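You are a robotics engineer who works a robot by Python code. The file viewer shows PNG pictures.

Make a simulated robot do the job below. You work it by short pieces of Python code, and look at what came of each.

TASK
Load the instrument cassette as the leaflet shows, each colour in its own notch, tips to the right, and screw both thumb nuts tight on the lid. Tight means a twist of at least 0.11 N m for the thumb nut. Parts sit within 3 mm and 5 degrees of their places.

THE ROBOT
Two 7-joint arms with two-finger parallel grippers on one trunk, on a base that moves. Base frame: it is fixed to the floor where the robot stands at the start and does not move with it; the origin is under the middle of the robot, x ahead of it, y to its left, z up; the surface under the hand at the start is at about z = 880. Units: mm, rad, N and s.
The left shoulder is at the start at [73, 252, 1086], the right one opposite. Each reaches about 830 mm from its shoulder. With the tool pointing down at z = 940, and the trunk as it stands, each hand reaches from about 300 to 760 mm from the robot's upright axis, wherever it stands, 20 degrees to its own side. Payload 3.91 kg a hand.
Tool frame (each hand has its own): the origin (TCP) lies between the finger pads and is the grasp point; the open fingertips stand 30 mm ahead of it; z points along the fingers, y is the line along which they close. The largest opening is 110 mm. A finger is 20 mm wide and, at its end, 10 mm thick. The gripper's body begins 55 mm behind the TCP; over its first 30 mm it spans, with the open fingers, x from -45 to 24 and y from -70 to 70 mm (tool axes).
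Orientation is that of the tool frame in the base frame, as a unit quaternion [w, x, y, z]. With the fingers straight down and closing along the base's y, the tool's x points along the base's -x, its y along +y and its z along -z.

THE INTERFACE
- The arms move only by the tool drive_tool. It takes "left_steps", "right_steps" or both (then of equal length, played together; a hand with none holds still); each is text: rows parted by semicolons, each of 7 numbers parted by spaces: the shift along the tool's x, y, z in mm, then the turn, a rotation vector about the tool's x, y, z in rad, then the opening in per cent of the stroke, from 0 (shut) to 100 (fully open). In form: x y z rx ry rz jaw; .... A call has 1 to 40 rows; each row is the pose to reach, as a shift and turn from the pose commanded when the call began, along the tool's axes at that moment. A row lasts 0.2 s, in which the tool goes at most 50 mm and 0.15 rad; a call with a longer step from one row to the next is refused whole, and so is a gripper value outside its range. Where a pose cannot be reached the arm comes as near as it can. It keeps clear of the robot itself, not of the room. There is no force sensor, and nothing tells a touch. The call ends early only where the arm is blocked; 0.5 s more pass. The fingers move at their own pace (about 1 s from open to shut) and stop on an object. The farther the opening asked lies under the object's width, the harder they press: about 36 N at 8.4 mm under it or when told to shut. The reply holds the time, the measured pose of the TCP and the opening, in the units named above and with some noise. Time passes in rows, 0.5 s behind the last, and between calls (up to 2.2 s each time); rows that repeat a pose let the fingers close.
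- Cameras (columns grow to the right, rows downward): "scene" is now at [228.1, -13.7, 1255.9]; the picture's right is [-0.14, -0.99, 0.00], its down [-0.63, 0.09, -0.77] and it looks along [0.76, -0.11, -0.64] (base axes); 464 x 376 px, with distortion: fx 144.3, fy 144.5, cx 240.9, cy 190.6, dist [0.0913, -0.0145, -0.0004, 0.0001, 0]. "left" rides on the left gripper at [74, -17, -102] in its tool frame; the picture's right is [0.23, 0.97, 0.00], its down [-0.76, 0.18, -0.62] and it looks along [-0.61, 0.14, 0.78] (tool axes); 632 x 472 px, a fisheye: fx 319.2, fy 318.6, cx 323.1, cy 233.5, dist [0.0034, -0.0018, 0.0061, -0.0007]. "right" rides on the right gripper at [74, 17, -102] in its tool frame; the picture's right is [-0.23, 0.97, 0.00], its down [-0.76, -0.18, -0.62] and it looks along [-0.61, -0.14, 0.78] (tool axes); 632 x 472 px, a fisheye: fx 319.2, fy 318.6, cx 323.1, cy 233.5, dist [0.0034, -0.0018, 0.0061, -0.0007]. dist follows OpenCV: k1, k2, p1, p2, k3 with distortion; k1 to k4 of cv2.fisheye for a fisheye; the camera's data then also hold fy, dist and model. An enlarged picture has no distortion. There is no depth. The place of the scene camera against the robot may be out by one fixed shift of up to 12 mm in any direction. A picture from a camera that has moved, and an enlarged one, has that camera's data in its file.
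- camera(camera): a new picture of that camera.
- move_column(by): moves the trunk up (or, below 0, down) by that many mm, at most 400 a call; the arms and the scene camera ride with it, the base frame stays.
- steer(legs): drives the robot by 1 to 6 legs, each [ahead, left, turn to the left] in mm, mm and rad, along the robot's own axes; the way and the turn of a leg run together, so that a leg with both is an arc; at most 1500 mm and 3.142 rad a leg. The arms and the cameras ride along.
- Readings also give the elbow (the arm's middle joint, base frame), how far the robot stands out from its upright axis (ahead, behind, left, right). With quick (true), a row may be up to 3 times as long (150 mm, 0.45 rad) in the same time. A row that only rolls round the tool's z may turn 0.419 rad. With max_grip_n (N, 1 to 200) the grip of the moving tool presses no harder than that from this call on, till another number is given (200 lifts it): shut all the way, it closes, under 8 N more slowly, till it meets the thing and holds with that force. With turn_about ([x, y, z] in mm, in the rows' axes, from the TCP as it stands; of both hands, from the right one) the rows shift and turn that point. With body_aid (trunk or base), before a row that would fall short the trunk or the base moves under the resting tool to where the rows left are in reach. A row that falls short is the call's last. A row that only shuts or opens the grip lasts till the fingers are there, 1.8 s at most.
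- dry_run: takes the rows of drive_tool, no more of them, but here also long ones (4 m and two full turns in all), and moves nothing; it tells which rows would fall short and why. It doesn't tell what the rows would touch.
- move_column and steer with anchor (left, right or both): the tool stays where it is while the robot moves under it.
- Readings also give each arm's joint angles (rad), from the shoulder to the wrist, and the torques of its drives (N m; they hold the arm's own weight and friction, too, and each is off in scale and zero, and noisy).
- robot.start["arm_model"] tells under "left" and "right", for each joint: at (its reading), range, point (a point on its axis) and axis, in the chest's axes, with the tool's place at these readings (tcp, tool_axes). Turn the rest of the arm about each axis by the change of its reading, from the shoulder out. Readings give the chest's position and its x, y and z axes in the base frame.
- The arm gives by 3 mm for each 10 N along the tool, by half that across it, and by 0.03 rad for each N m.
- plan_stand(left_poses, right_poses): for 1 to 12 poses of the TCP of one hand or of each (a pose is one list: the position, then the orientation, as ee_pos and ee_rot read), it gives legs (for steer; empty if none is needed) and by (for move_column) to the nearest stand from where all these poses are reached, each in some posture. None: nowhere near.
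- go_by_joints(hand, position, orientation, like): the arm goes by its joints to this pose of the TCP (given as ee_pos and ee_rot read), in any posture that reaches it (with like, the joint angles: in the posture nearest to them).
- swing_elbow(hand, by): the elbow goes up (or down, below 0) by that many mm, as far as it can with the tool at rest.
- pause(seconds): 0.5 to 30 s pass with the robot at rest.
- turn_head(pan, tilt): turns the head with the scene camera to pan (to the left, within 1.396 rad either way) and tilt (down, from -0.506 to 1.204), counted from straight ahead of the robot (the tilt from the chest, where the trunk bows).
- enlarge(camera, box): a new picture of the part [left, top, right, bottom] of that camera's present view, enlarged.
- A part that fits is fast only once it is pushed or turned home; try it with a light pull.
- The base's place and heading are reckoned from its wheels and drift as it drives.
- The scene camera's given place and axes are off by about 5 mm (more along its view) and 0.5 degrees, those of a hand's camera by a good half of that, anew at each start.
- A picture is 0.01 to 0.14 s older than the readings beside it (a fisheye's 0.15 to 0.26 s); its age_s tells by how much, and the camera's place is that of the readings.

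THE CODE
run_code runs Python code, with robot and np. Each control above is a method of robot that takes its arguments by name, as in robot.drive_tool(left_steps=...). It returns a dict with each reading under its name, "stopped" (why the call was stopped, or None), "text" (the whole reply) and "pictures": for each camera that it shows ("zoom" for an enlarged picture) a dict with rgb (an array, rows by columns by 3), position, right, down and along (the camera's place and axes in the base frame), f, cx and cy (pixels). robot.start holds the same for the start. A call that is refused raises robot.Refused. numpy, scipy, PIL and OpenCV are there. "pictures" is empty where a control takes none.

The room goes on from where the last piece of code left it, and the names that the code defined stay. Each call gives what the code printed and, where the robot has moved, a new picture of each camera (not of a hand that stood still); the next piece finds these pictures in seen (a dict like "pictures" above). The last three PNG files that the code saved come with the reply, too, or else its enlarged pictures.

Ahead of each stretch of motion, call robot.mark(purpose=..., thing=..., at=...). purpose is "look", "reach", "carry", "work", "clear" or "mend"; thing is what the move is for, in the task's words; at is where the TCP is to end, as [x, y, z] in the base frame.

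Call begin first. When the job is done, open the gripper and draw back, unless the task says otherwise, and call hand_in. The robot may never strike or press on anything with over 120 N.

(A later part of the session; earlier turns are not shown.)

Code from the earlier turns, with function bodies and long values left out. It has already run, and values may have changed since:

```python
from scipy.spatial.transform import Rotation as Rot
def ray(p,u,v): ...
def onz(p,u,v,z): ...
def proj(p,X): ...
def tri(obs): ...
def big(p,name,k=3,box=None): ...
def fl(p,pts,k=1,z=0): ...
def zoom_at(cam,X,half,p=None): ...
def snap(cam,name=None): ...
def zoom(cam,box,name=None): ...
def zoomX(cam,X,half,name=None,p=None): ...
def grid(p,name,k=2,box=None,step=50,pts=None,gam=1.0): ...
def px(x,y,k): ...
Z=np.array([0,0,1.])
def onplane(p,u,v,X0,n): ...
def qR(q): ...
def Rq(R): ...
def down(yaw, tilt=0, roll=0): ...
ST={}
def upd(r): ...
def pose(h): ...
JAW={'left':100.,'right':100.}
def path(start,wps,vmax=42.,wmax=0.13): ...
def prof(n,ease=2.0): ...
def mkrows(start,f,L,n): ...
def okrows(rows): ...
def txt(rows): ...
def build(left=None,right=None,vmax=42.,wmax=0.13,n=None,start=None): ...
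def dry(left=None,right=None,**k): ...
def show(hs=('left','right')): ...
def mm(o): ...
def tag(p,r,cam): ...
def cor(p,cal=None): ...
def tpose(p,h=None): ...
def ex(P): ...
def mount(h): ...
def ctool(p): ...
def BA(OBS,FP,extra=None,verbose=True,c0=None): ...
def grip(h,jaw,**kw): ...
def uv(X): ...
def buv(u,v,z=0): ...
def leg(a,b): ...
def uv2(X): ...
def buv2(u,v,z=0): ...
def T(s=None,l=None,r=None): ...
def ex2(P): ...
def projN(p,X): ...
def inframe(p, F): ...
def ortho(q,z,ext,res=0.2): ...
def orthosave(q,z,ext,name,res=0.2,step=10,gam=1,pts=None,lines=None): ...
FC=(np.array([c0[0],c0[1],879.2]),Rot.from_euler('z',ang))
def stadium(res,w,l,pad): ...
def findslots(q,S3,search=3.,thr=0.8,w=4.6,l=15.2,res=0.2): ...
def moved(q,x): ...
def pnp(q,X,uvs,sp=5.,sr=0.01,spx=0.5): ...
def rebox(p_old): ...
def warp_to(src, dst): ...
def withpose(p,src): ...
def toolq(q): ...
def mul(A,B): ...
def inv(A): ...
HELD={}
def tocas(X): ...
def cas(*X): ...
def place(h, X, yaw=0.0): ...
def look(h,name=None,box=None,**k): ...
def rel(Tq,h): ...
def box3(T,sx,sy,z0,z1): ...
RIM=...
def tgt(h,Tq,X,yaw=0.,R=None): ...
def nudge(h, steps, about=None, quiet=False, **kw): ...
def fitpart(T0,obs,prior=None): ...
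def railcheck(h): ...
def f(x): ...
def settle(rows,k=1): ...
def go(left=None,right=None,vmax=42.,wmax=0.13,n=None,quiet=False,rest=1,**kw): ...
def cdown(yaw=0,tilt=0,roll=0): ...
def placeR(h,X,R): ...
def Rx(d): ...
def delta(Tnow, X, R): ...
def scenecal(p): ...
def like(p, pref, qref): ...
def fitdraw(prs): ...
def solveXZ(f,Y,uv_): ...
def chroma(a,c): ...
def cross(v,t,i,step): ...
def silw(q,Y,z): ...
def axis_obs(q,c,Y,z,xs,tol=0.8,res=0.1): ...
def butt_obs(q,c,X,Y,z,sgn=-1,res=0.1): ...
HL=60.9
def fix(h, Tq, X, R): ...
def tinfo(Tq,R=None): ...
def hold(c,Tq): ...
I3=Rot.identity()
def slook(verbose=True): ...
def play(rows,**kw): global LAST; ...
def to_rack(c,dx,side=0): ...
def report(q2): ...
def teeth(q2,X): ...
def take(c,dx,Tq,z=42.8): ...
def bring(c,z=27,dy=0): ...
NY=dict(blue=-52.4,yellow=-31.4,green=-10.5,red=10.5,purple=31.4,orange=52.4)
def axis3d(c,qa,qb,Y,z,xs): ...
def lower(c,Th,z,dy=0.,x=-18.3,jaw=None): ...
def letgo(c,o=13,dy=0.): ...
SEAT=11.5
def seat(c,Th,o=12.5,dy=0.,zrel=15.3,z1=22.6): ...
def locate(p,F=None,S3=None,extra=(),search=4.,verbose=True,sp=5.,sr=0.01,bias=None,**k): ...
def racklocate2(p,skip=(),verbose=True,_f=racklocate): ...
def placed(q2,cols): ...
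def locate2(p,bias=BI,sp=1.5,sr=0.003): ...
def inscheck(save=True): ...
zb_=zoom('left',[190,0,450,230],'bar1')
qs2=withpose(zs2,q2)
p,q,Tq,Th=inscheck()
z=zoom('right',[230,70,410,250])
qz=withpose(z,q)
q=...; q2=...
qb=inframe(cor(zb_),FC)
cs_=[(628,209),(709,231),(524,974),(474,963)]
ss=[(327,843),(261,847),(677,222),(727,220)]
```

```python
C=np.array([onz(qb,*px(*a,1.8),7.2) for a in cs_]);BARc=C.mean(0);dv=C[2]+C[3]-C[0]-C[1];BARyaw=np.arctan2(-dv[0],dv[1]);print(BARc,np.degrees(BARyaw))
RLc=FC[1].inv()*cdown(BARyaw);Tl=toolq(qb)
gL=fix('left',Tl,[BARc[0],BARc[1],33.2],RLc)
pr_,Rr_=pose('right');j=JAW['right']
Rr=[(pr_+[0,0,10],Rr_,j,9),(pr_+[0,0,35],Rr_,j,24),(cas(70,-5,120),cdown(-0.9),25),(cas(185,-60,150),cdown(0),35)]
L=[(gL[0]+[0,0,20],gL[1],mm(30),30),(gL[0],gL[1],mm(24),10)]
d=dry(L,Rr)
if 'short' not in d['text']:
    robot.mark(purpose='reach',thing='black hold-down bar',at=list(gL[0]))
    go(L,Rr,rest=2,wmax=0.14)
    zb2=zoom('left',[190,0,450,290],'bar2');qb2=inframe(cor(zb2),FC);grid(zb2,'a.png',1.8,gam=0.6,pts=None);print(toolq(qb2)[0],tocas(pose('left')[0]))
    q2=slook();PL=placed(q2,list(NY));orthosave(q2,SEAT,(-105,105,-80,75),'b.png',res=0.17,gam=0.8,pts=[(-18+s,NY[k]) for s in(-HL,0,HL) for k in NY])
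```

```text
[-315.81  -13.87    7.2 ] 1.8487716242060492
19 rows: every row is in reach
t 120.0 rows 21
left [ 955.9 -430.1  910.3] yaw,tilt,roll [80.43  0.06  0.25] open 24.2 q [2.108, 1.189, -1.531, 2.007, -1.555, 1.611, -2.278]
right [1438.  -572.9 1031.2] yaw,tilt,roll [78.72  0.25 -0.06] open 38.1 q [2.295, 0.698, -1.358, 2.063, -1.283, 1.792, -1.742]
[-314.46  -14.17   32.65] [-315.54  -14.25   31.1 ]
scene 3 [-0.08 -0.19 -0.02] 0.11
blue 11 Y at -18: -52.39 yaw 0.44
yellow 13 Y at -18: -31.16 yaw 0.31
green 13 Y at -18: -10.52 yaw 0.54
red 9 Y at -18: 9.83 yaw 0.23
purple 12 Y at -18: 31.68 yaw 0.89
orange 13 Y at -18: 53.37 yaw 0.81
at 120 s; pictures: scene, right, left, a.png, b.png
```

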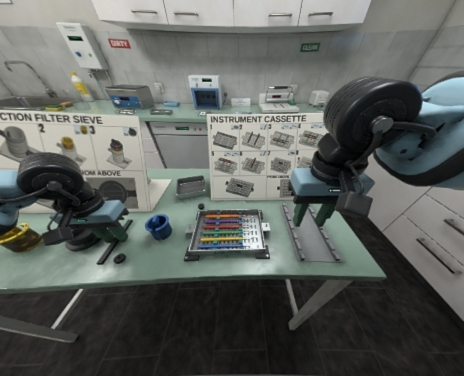

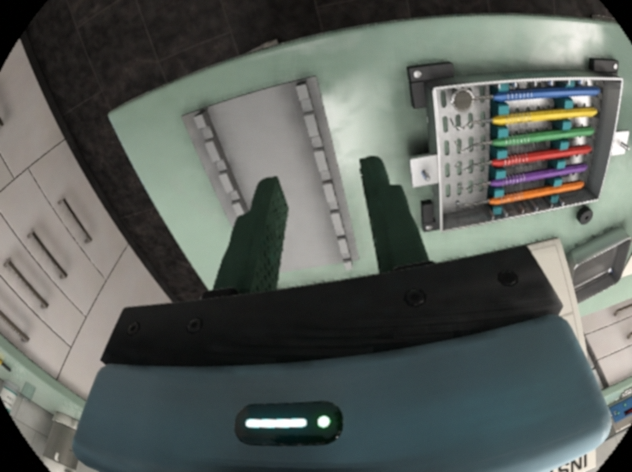

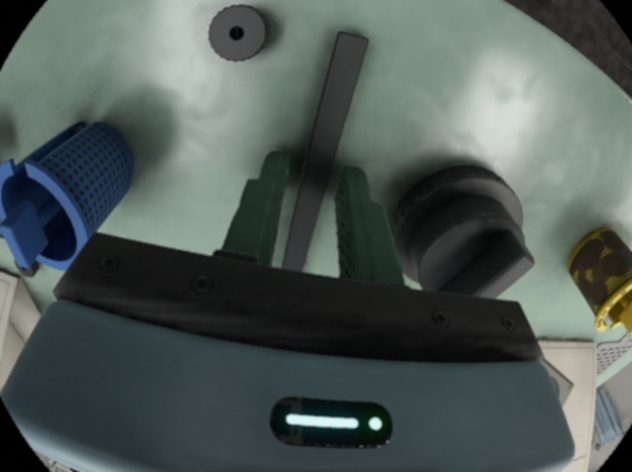

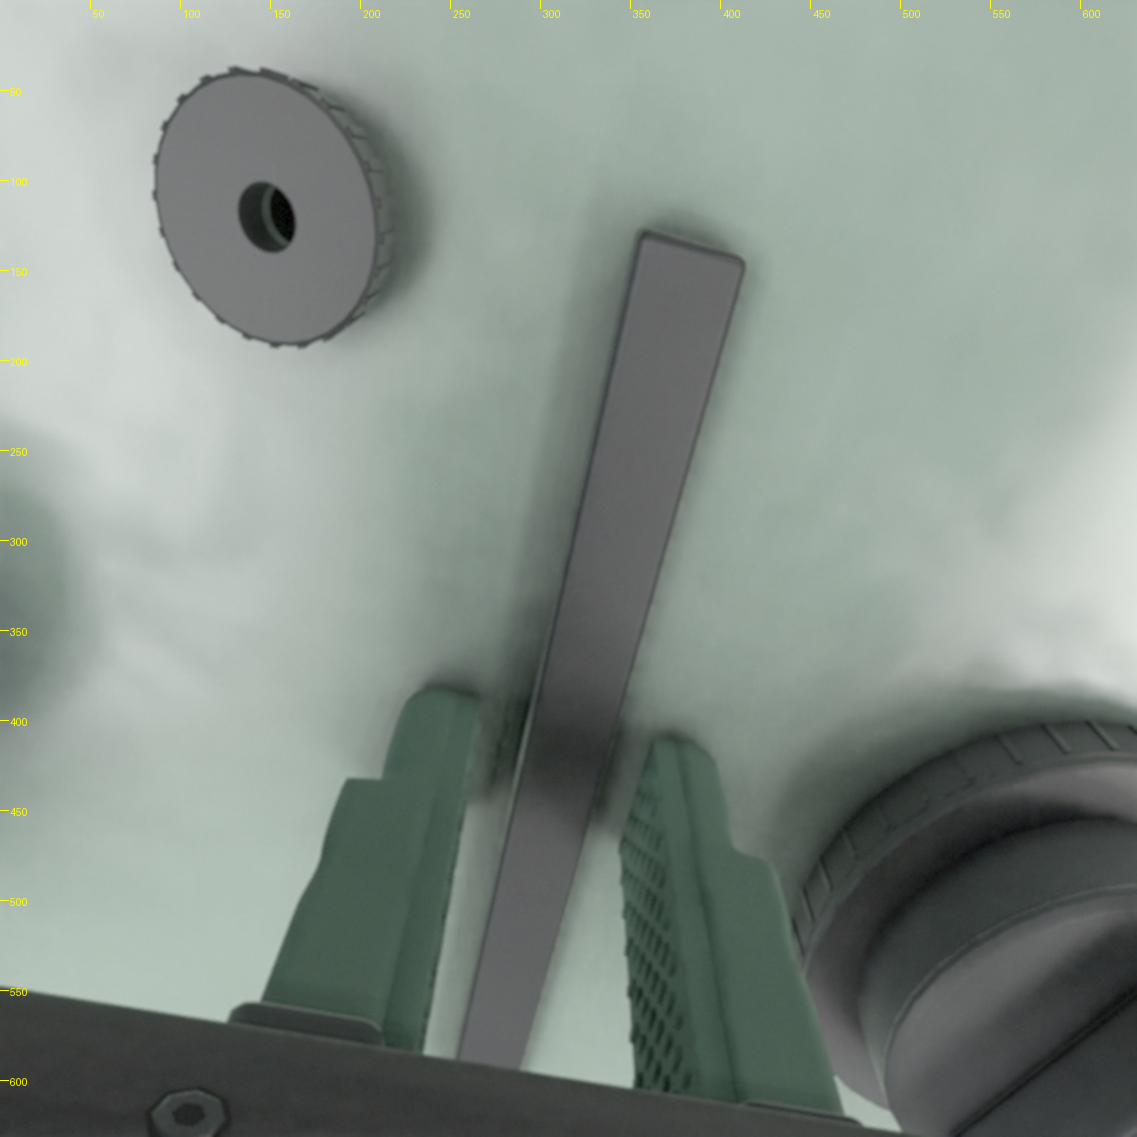

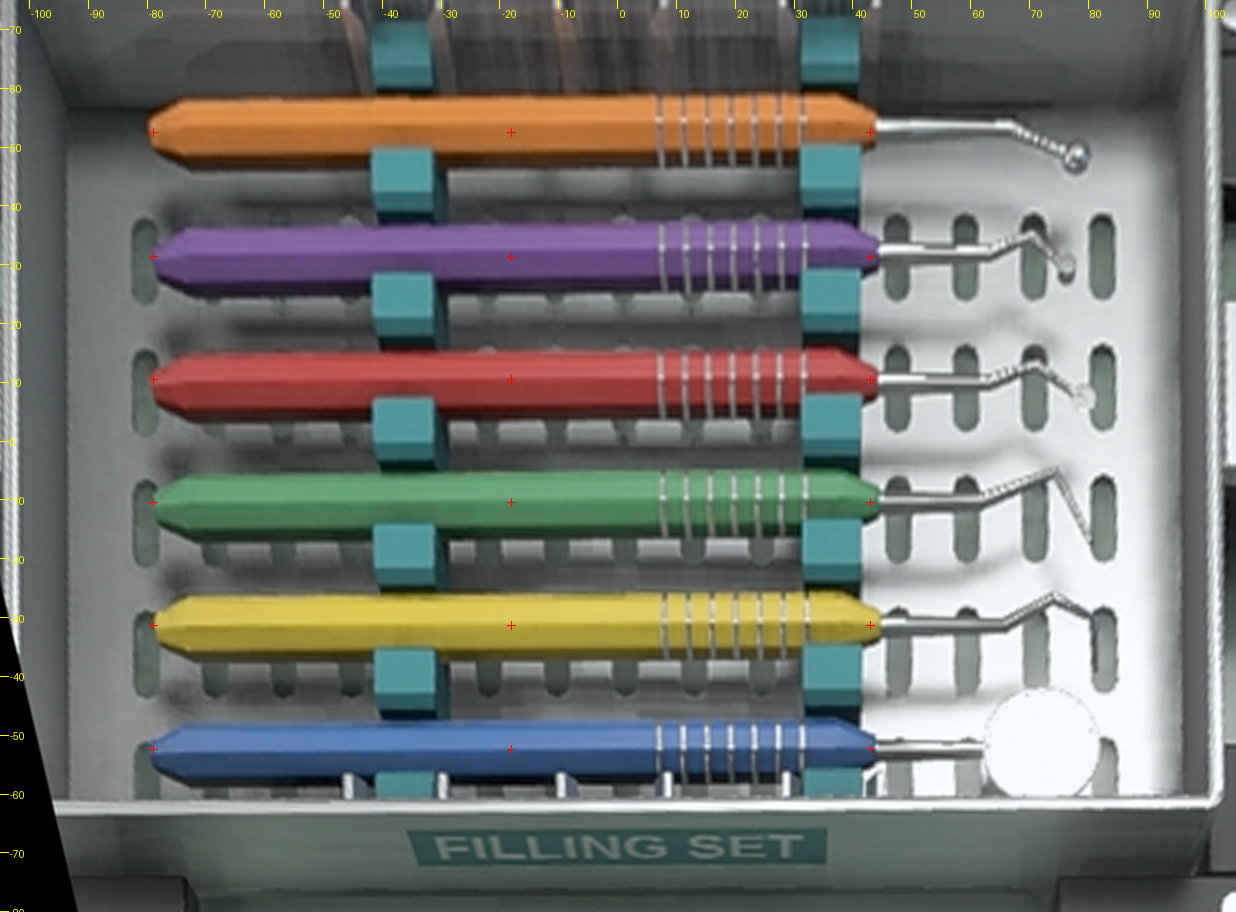

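```python
nudge('left',[(-1.2,0,-0.4,0,0,0,10)]+[(-1.2,0,-0.4,0,0,0,0)]*4)
zb3=zoom('left',[290,10,420,140],'bar3');qb3=inframe(cor(zb3),FC);grid(zb3,'a.png',1.6,gam=0.6,step=20);print(toolq(qb3)[0],tocas(pose('left')[0]))
print(tri([(qb,*px(348,197,1.8)),(qb2,*px(267,217,1.8))]),tri([(qb,*px(628,209,1.8)),(qb2,*px(641,232,1.8))]))
```

```text
t 121.3
left [ 954.3 -429.   910.5] yaw,tilt,roll [80.51  0.06  0.25] open 11.0 q [2.108, 1.192, -1.529, 2.005, -1.555, 1.613, -2.283]
[-316.66  -14.41   31.14] [-317.32  -13.49   31.3 ]
(array([-274.77,  -74.36,   30.31]), array([0.4, 0.4])) (array([-307.06,  -81.33,   18.77]), array([0.7, 0.7]))
at 121 s; pictures: scene, left, a.png
```

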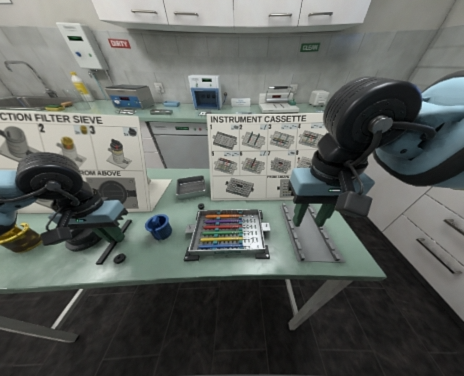

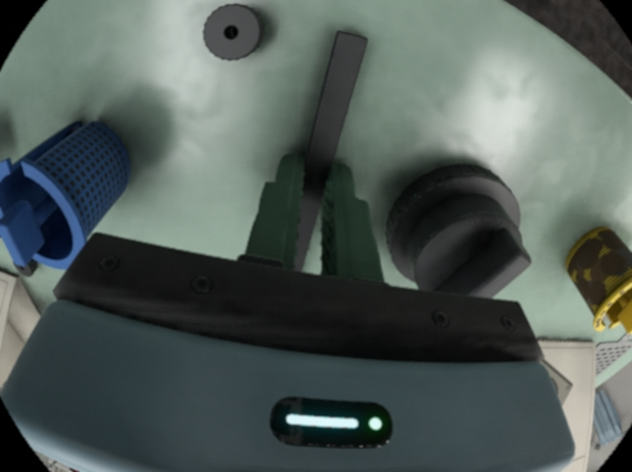

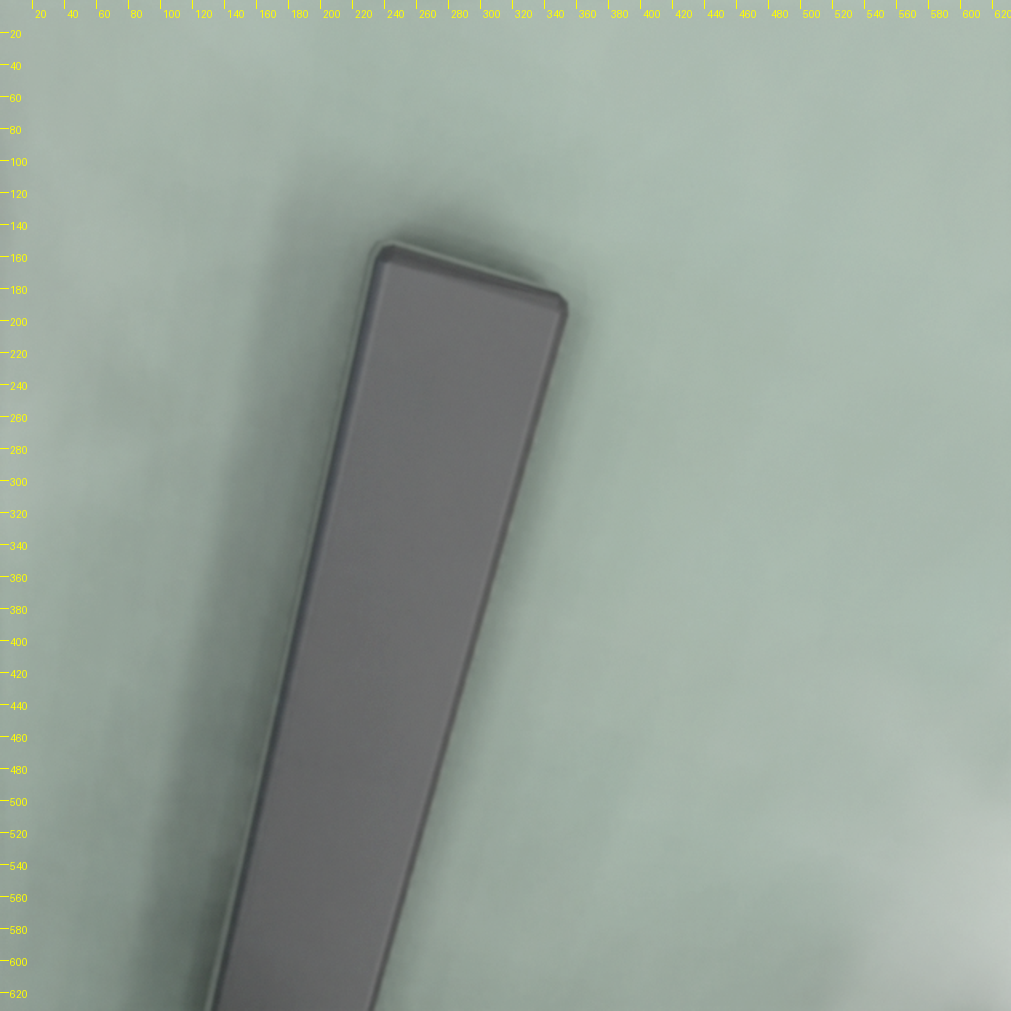

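```python
Tl=toolq(qb3)
for zt_ in(5.5,6.5,7.5):
    A=np.array([onz(qb3,*px(*a,1.6),zt_) for a in((378,254),(571,303),(219,1005),(371,1005))]);print(zt_,Tl[1].inv().apply(A-Tl[0]).round(2).tolist())
A=np.array([onz(qb3,*px(*a,1.6),6.3) for a in((378,254),(571,303))])
yy=Tl[1].apply([0,1,0]);fw=np.cross(yy,Z);fw/=np.linalg.norm(fw);c=A.mean(0)+fw*66.5;c[2]=-1.4
HELD['left']=mul(inv(Tl),(c,Rot.from_matrix(np.c_[np.cross(fw,Z),fw,Z])));print(HELD['left'][0])
BL=np.r_[0.2,1.9,0,np.radians([-0.38,0.02,-0.2])]
pT,RT=placeR('left',[0,-1.5,34],Rx(2));pl_,Rl_=pose('left')
L=[(pl_+[0,0,25],Rl_,0,22),(pl_+0.18*(pT-pl_)*[1,1,0]+[0,0,88],RT,0),(pl_+0.55*(pT-pl_)*[1,1,0]+[0,0,95],RT,0),(pT+0.1*(pl_-pT)*[1,1,0]+[0,0,25],RT,0),(pT,RT,0,18)]
print([tocas(w[0]) for w in L])
d=dry(L)
if 'short' not in d['text']:
    robot.mark(purpose='carry',thing='black hold-down bar',at=list(placeR('left',[0,0,16],I3)[0]))
    go(L,rest=2)
    def barcheck():
        p=zoom('left',[130,0,510,300]);q=locate2(p,bias=BL);Tq=toolq(q);Tr=mul(Tq,HELD['left']);print('bar',*rel(Tq,'left'));print(np.array(box3(Tr,0,66.5,0,8))[:4]);return p,q,Tq,Tr
    p,q,Tq,Tr=barcheck();grid(q,'a.png',1.8,pts=box3(Tr,6,66.5,0,8)+RIM,gam=0.8)
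```

```text
5.5 [[67.31, -5.48, 25.64], [67.69, 6.24, 25.69], [21.16, -5.06, 25.63], [23.74, 5.93, 25.67]]
6.5 [[67.34, -5.54, 24.64], [67.71, 6.09, 24.69], [21.56, -5.12, 24.63], [24.12, 5.78, 24.67]]
7.5 [[67.37, -5.59, 23.64], [67.74, 5.94, 23.68], [21.95, -5.18, 23.63], [24.49, 5.63, 23.67]]
[ 1.02  0.27 32.54]
[array([-317.32,  -13.49,   56.3 ]), array([-260.13,  -11.35,  119.3 ]), array([-142.58,   -6.95,  126.3 ]), array([-31.38,  -2.8 ,  91.56]), array([ 0.39, -1.61, 66.56])]
13 rows: every row is in reach
t 124.4 rows 15
left [1268.9 -481.8  947.6] yaw,tilt,roll [78.87  2.01  0.28] open 11.0 q [2.22, 0.325, -1.552, 1.765, -1.491, 1.604, -1.684]
slots 7 lines 18 rms 0.48 [ 0.35  1.45 -1.88] [-0.02 -0.19 -0.1 ]
bar [ 1.44 -0.8  33.47] [ 1.65 -0.07 -0.24]
[[  1.16 -67.27  31.55]
 [  1.15 -67.5   39.55]
 [  1.72  65.68  35.38]
 [  1.71  65.45  43.37]]
at 124 s; pictures: scene, left, a.png
```

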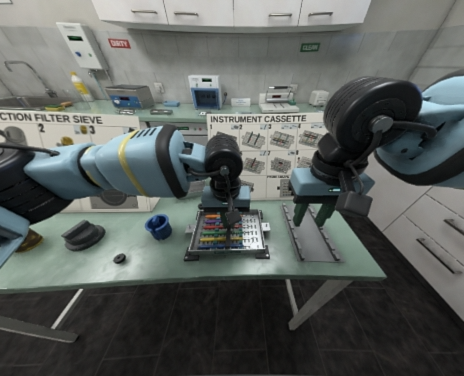

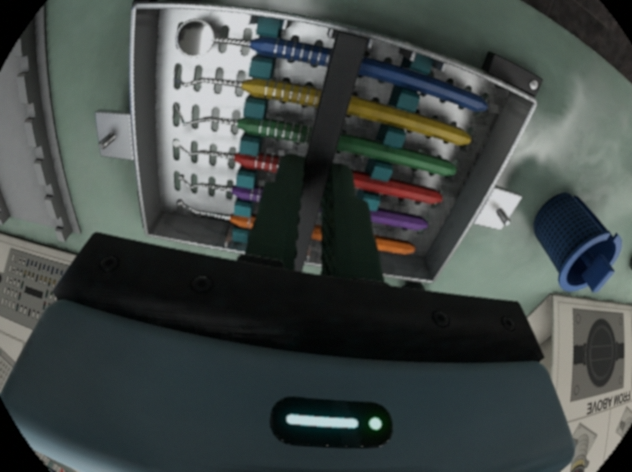

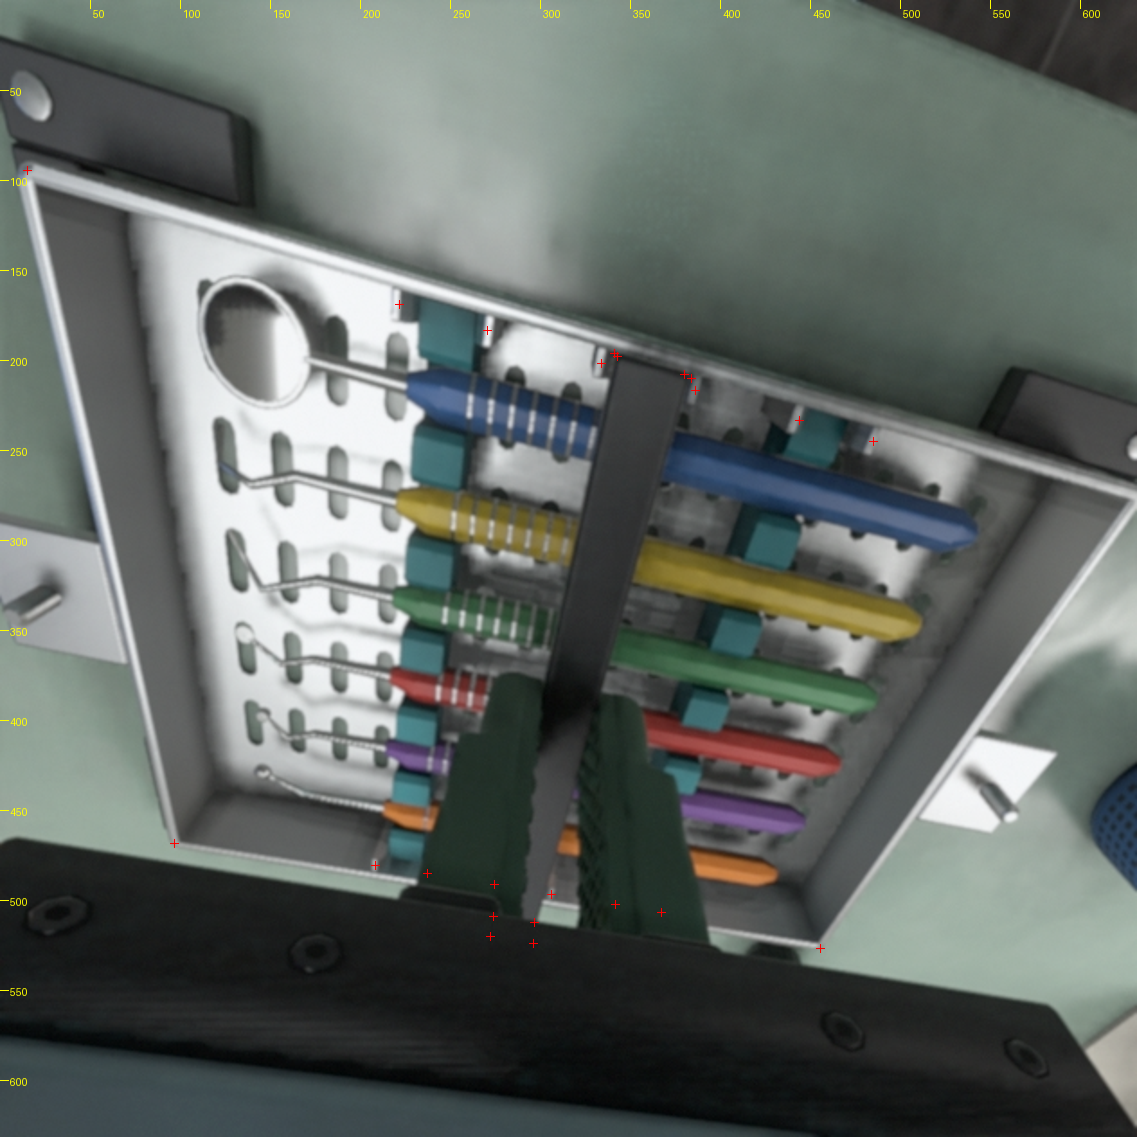

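```python
d1=delta(Tr,[0,1.0,30],Rx(2.3));d2=delta(Tr,[0,1.0,25.6],Rx(2.3))
nudge('left',[d1,d2,d2,d2],about=HELD['left'][0],quiet=True)
BR_=np.r_[0.6,0,-0.8,np.radians([0.2,0.35,-0.16])]
def barviews():
    p,q,Tq,Tr=barcheck()
    z=zoom('left',[290,0,410,120]);qz=withpose(z,q);a=orthosave(qz,24.7,(-20,20,-75,-50),None,res=0.05,step=2,gam=0.7)
    zg=zoomX('right',cas(0,0,25),110);qg=locate2(zg,bias=BR_)
    zf=zoomX('right',cas(0,62,25),40);qf=withpose(zf,qg);grid(qf,'b.png',1.5,gam=0.6,pts=box3(Tr,6,66.5,0,8)+RIM);a.save('a.png');print(ST['left_joint torques'])
    return p,q,Tq,Tr
p,q,Tq,Tr=barviews()
```

```text
slots 7 lines 16 rms 0.49 [-0.17  1.62 -1.73] [ 0.03 -0.13 -0.16]
bar [-0.67  0.34 24.74] [ 2.13 -0.11 -0.26]
[[ -0.96 -66.11  22.28]
 [ -0.98 -66.41  30.27]
 [ -0.37  66.8   27.21]
 [ -0.38  66.5   35.21]]
slots 6 lines 10 rms 0.54 [-0.98 -0.02  0.42] [-0.03  0.01 -0.14]
[13.55, -0.19, 6.75, -1.22, 0.03, 0.0, 0.01]
at 125 s; pictures: scene, left, b.png, a.png
```

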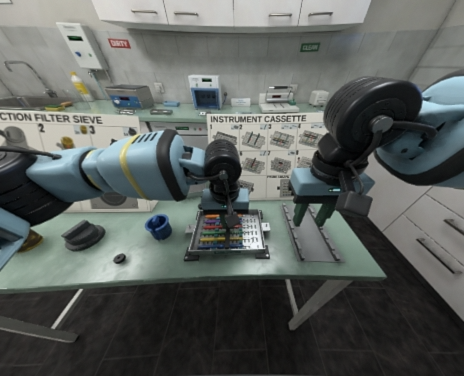

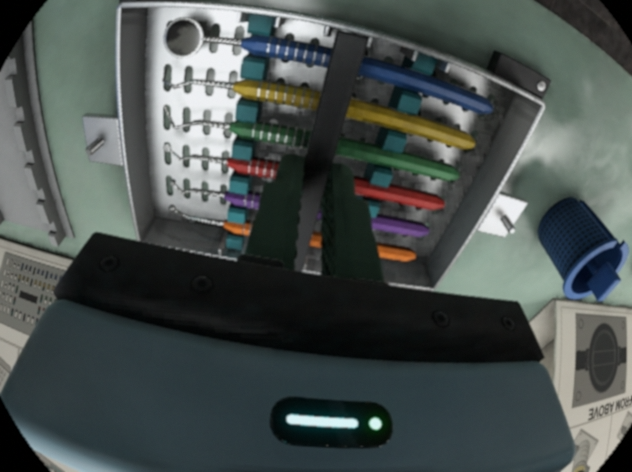

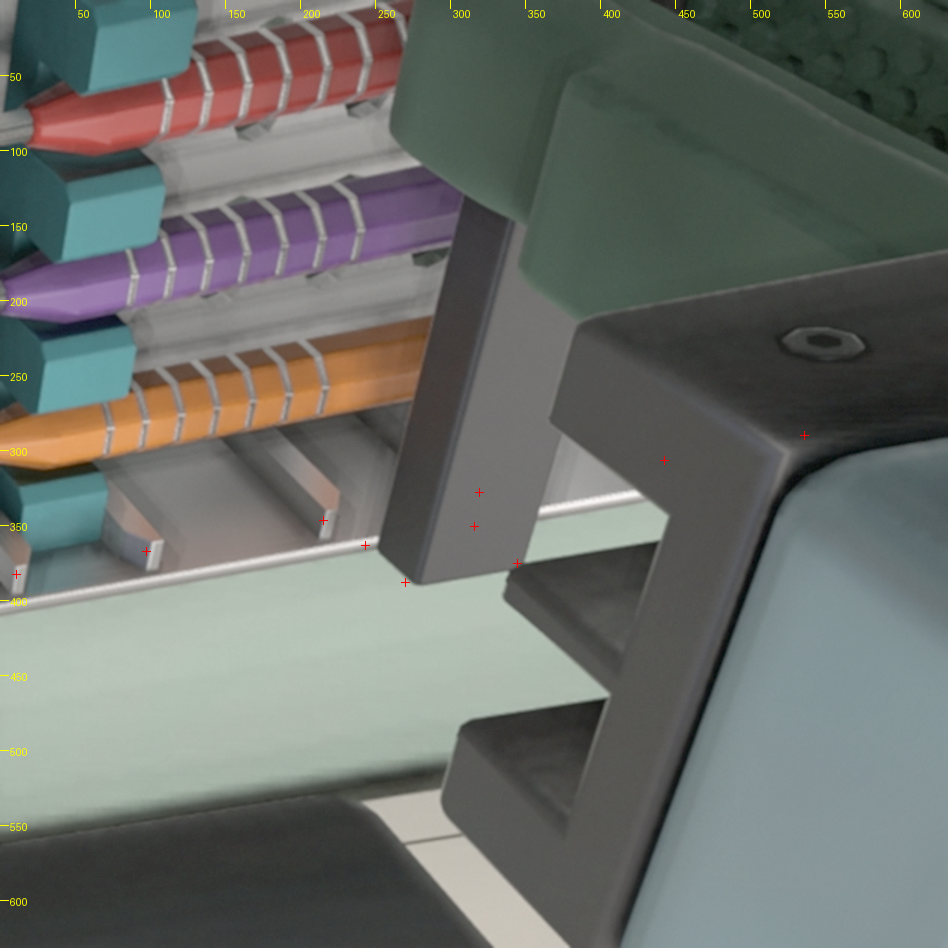

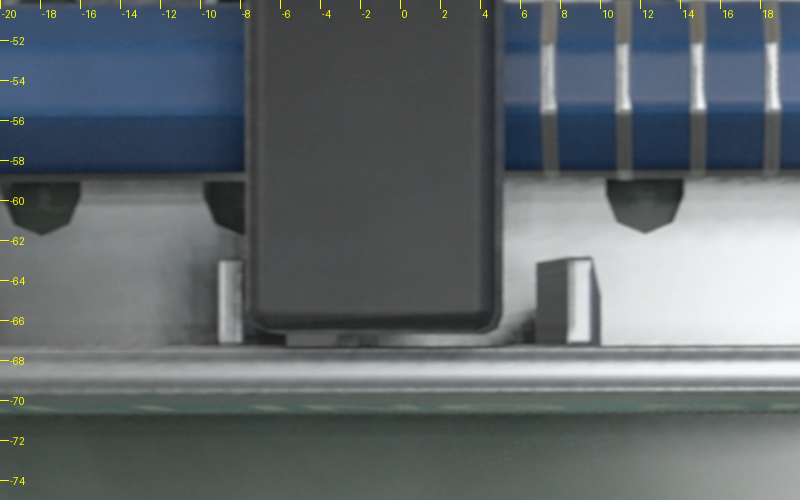

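```python
e=(1.1,-1.0,-5.2,-2.15,0.1,0.2)
nudge('left',[(0.8,-0.8,0.8,0,0,0.1),(1.1,-1.4,0.5,-0.4,0,0.2),(1.1,-1.4,-1.2,-1.2,0.1,0.2),(1.1,-1.2,-3.3,-1.8,0.1,0.2),e,e,e],about=HELD['left'][0],quiet=True)
p,q,Tq,Tr=barviews()
```

```text
slots 7 lines 19 rms 0.46 [ 0.1   0.85 -1.56] [-0.02 -0.18 -0.13]
bar [ 0.29 -0.22 18.54] [-0.   -0.06  0.04]
[[  0.34 -66.72  18.55]
 [  0.33 -66.72  26.55]
 [  0.24  66.28  18.54]
 [  0.23  66.28  26.54]]
slots 5 lines 6 rms 0.48 [-0.81 -0.17  0.63] [-0.02  0.05 -0.14]
[13.68, -0.5, 7.05, -0.59, 0.16, -0.21, -0.06]
at 127 s; pictures: scene, left, b.png, a.png
```

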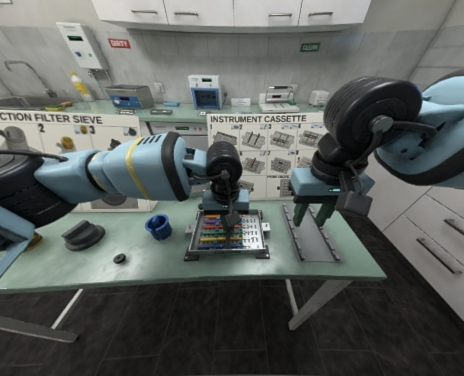

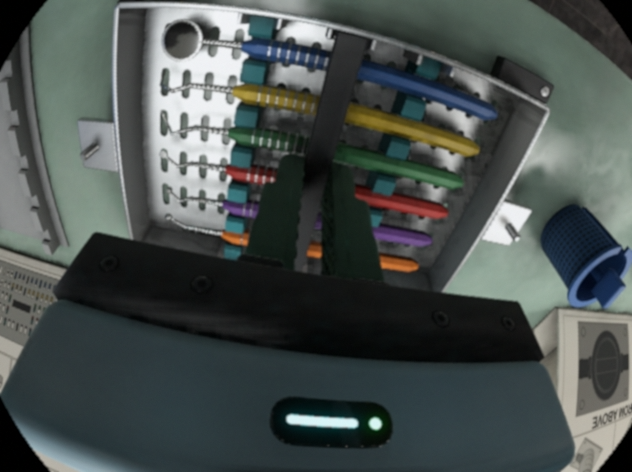

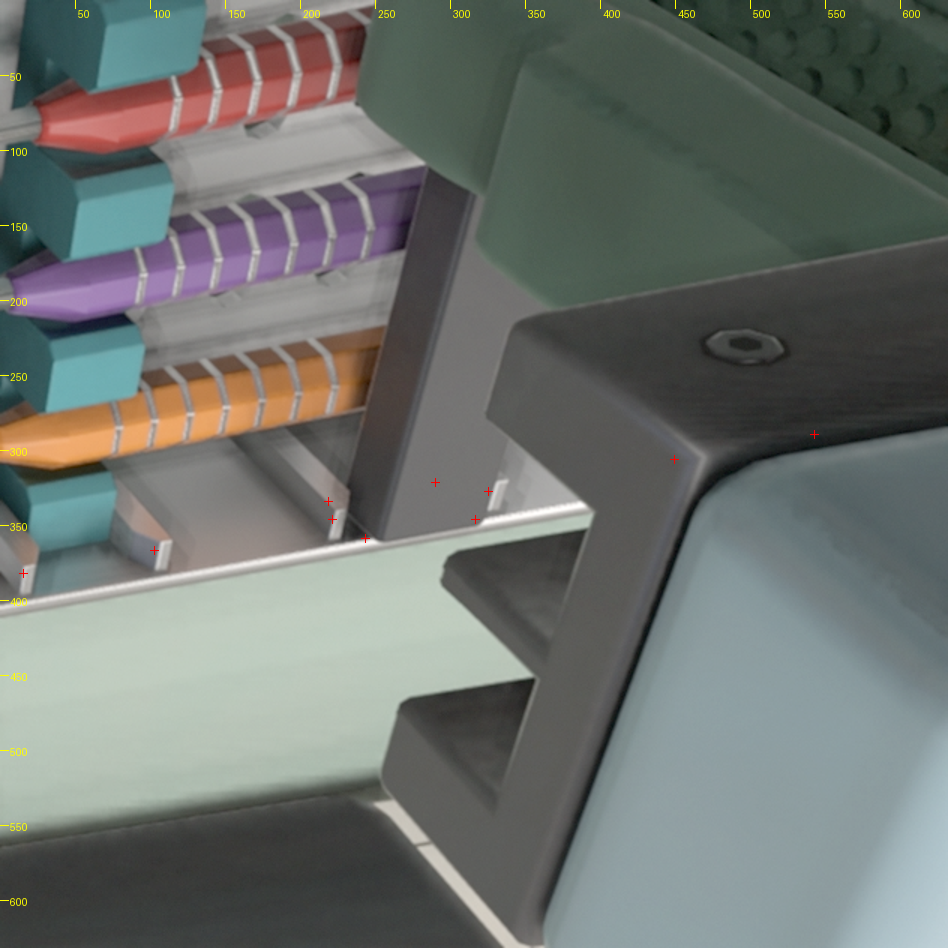

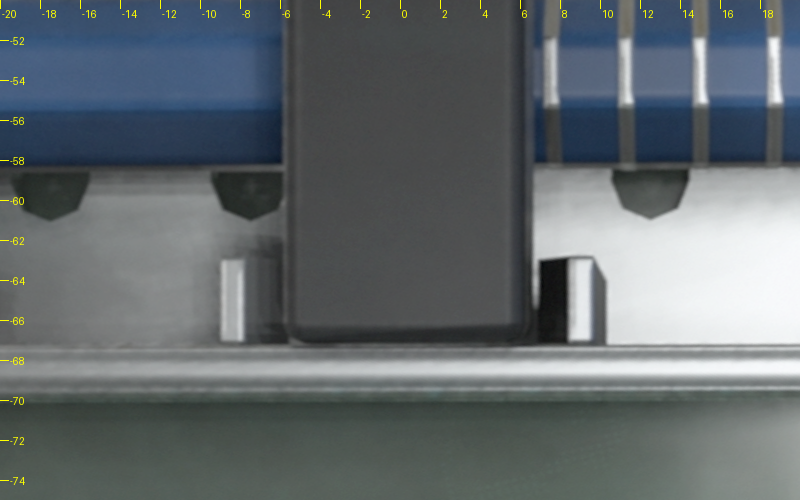

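```python
nudge('left',[(0,0.2,-2),(0,0.3,-4),(0,0.3,-4),(0,0.3,-4)],quiet=True)
p,q,Tq,Tr=barcheck();print(ST['left_joint torques'])
if Tr[0][2]<17.3:
    robot.mark(purpose='clear',thing='black hold-down bar',at=list(cas(-130,-20,155)))
    nudge('left',[(0,0,0.7,0,0,0,mm(14)),(0,0,1.2,0,0,0,mm(22))],quiet=True)
    pl_,Rl_=pose('left')
    go(left=[(pl_+[0,0,30],Rl_,mm(26),20),(cas(-50,-8,130),cdown(0),mm(32)),(cas(-130,-20,155),cdown(0),mm(36))],rest=2)
    q2=slook();orthosave(q2,24,(-125,125,-85,85),'b.png',res=0.2,gam=0.8,pts=[(a*6,b*66.5) for a in(-1,1) for b in(-1,1)])
    zg=zoomX('right',cas(0,0,25),110);qg=locate2(zg,bias=BR_);grid(qg,'a.png',1.9,gam=0.7,pts=box3((np.array([0,0,16.]),I3),6,66.5,0,8))
print(uv2(FC[0]),uv2(ST['robot x, y, heading'][:2]+[0]))
```

```text
slots 7 lines 18 rms 0.48 [-0.07  0.52 -2.35] [ 0.03 -0.16 -0.13]
bar [ 0.29  0.61 15.39] [-0.12 -0.13  0.05]
[[  0.35 -65.89  15.52]
 [  0.33 -65.87  23.52]
 [  0.24  67.11  15.25]
 [  0.22  67.13  23.25]]
[12.59, -0.49, 6.2, -1.0, 0.05, -0.03, -0.04]
t 130.7 rows 9
left [1137.5 -472.8 1035.3] yaw,tilt,roll [78.72 -0.16 -0.02] open 35.1 q [2.335, 0.686, -1.428, 1.934, -1.293, 1.775, -1.838]
scene 3 [-0.36 -0.12 -0.05] 0.17
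slots 6 lines 17 rms 0.53 [-2.15 -0.03 -0.42] [-0.07 -0.08 -0.01]
[971.86 123.58 879.2 ] [ 996.56 -351.44    0.  ]
at 131 s; pictures: scene, left, b.png, a.png
```

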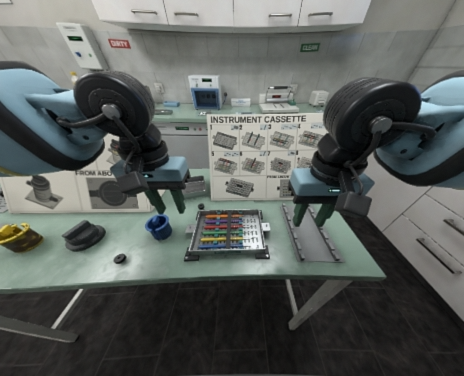

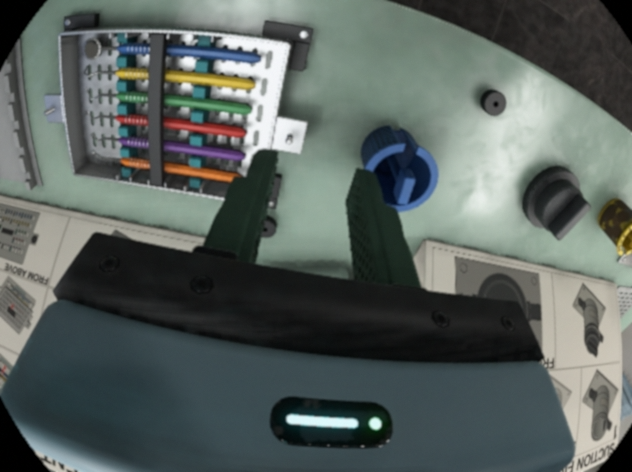

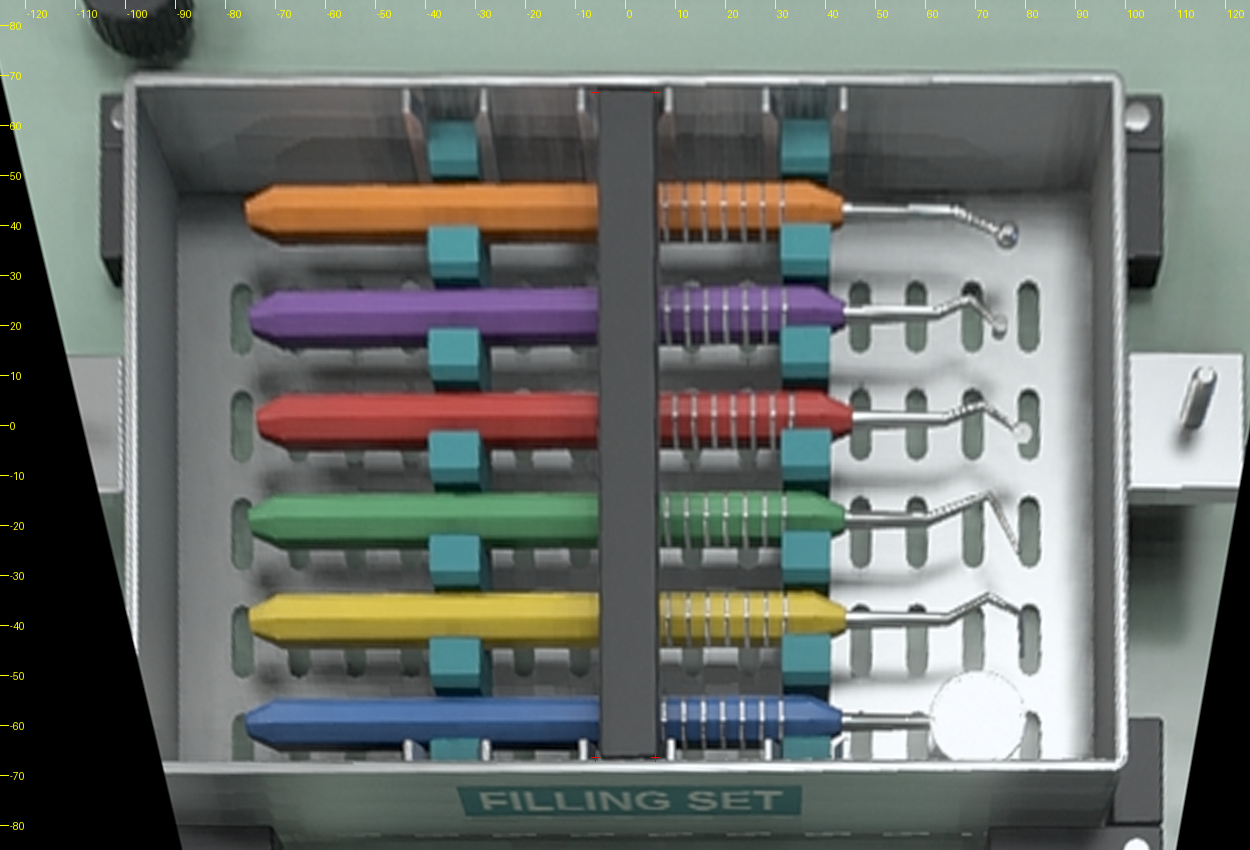

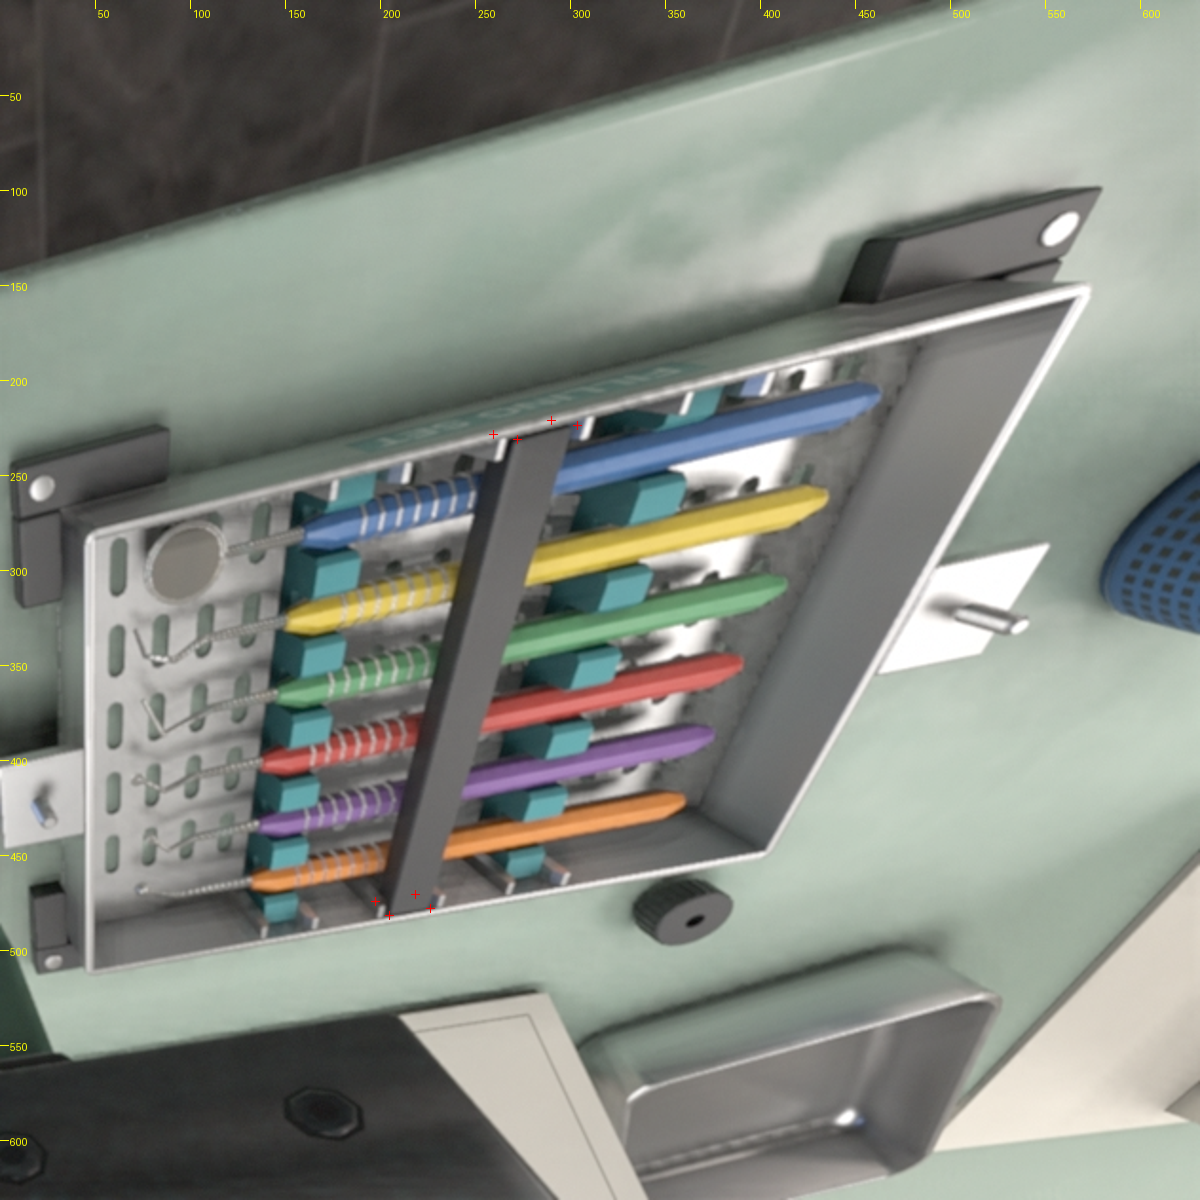

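```python
def ends(q2):
    out={}
    for c in NY:
        y=np.polyval(PL[c],-79);b0=butt_obs(q2,c,-18-HL,y,SEAT);b1=butt_obs(q2,c,-18+HL,np.polyval(PL[c],43),SEAT,1);out[c]=(b0,b1)
        print(c,'%.2f %.2f mid %.2f'%(b0,b1,(b0+b1)/2) if b0 and b1 else (b0,b1))
PL=placed(q2,list(NY));ends(q2)
zl_=zoom('left',[130,0,510,300]);qL=locate2(zoom('left',[40,10,340,230]),bias=BL);ends(qL)
tp=np.arctan2(293.75-140.5,262.2);nrm=np.array([0,-np.cos(tp),np.sin(tp)]);up=np.array([0,np.sin(tp),np.cos(tp)])
FLF=(np.array([0,140.5,-1.5]),Rot.from_matrix(np.c_[[1,0,0],up,nrm]))
za_=zoom('left',[0,235,110,345]);qa=withpose(za_,qL);orthosave(inframe(qa,FLF),0,(150,300,0,100),'a.png',res=0.12,gam=0.8)
zc_=zoom('scene',[255,160,332,222]);orthosave(inframe(withpose(zc_,q2),FLF),0,(150,300,0,100),'b.png',res=0.12,gam=0.8)
```

```text
blue 7 Y at -18: -52.22 yaw 0.40
yellow 11 Y at -18: -30.88 yaw 0.32
green 10 Y at -18: -10.36 yaw 0.46
red 7 Y at -18: 10.15 yaw 0.03
purple 9 Y at -18: 32.02 yaw 0.80
orange 10 Y at -18: 53.67 yaw 0.68
blue -79.10 43.49 mid -17.80
yellow -78.53 44.30 mid -17.12
green -78.58 44.12 mid -17.23
red -76.66 45.60 mid -15.53
purple -78.22 43.85 mid -17.19
orange -79.44 43.68 mid -17.88
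slots 15 lines 33 rms 0.61 [-1.62  2.35 -0.47] [-0.03 -0.17 -0.1 ]
blue -78.63 43.76 mid -17.43
yellow -77.75 44.74 mid -16.51
green -77.59 44.31 mid -16.64
red -76.03 45.80 mid -15.12
purple -77.71 44.30 mid -16.70
orange (None, np.float64(44.202953924983404))
at 131 s; pictures: a.png, b.png
```

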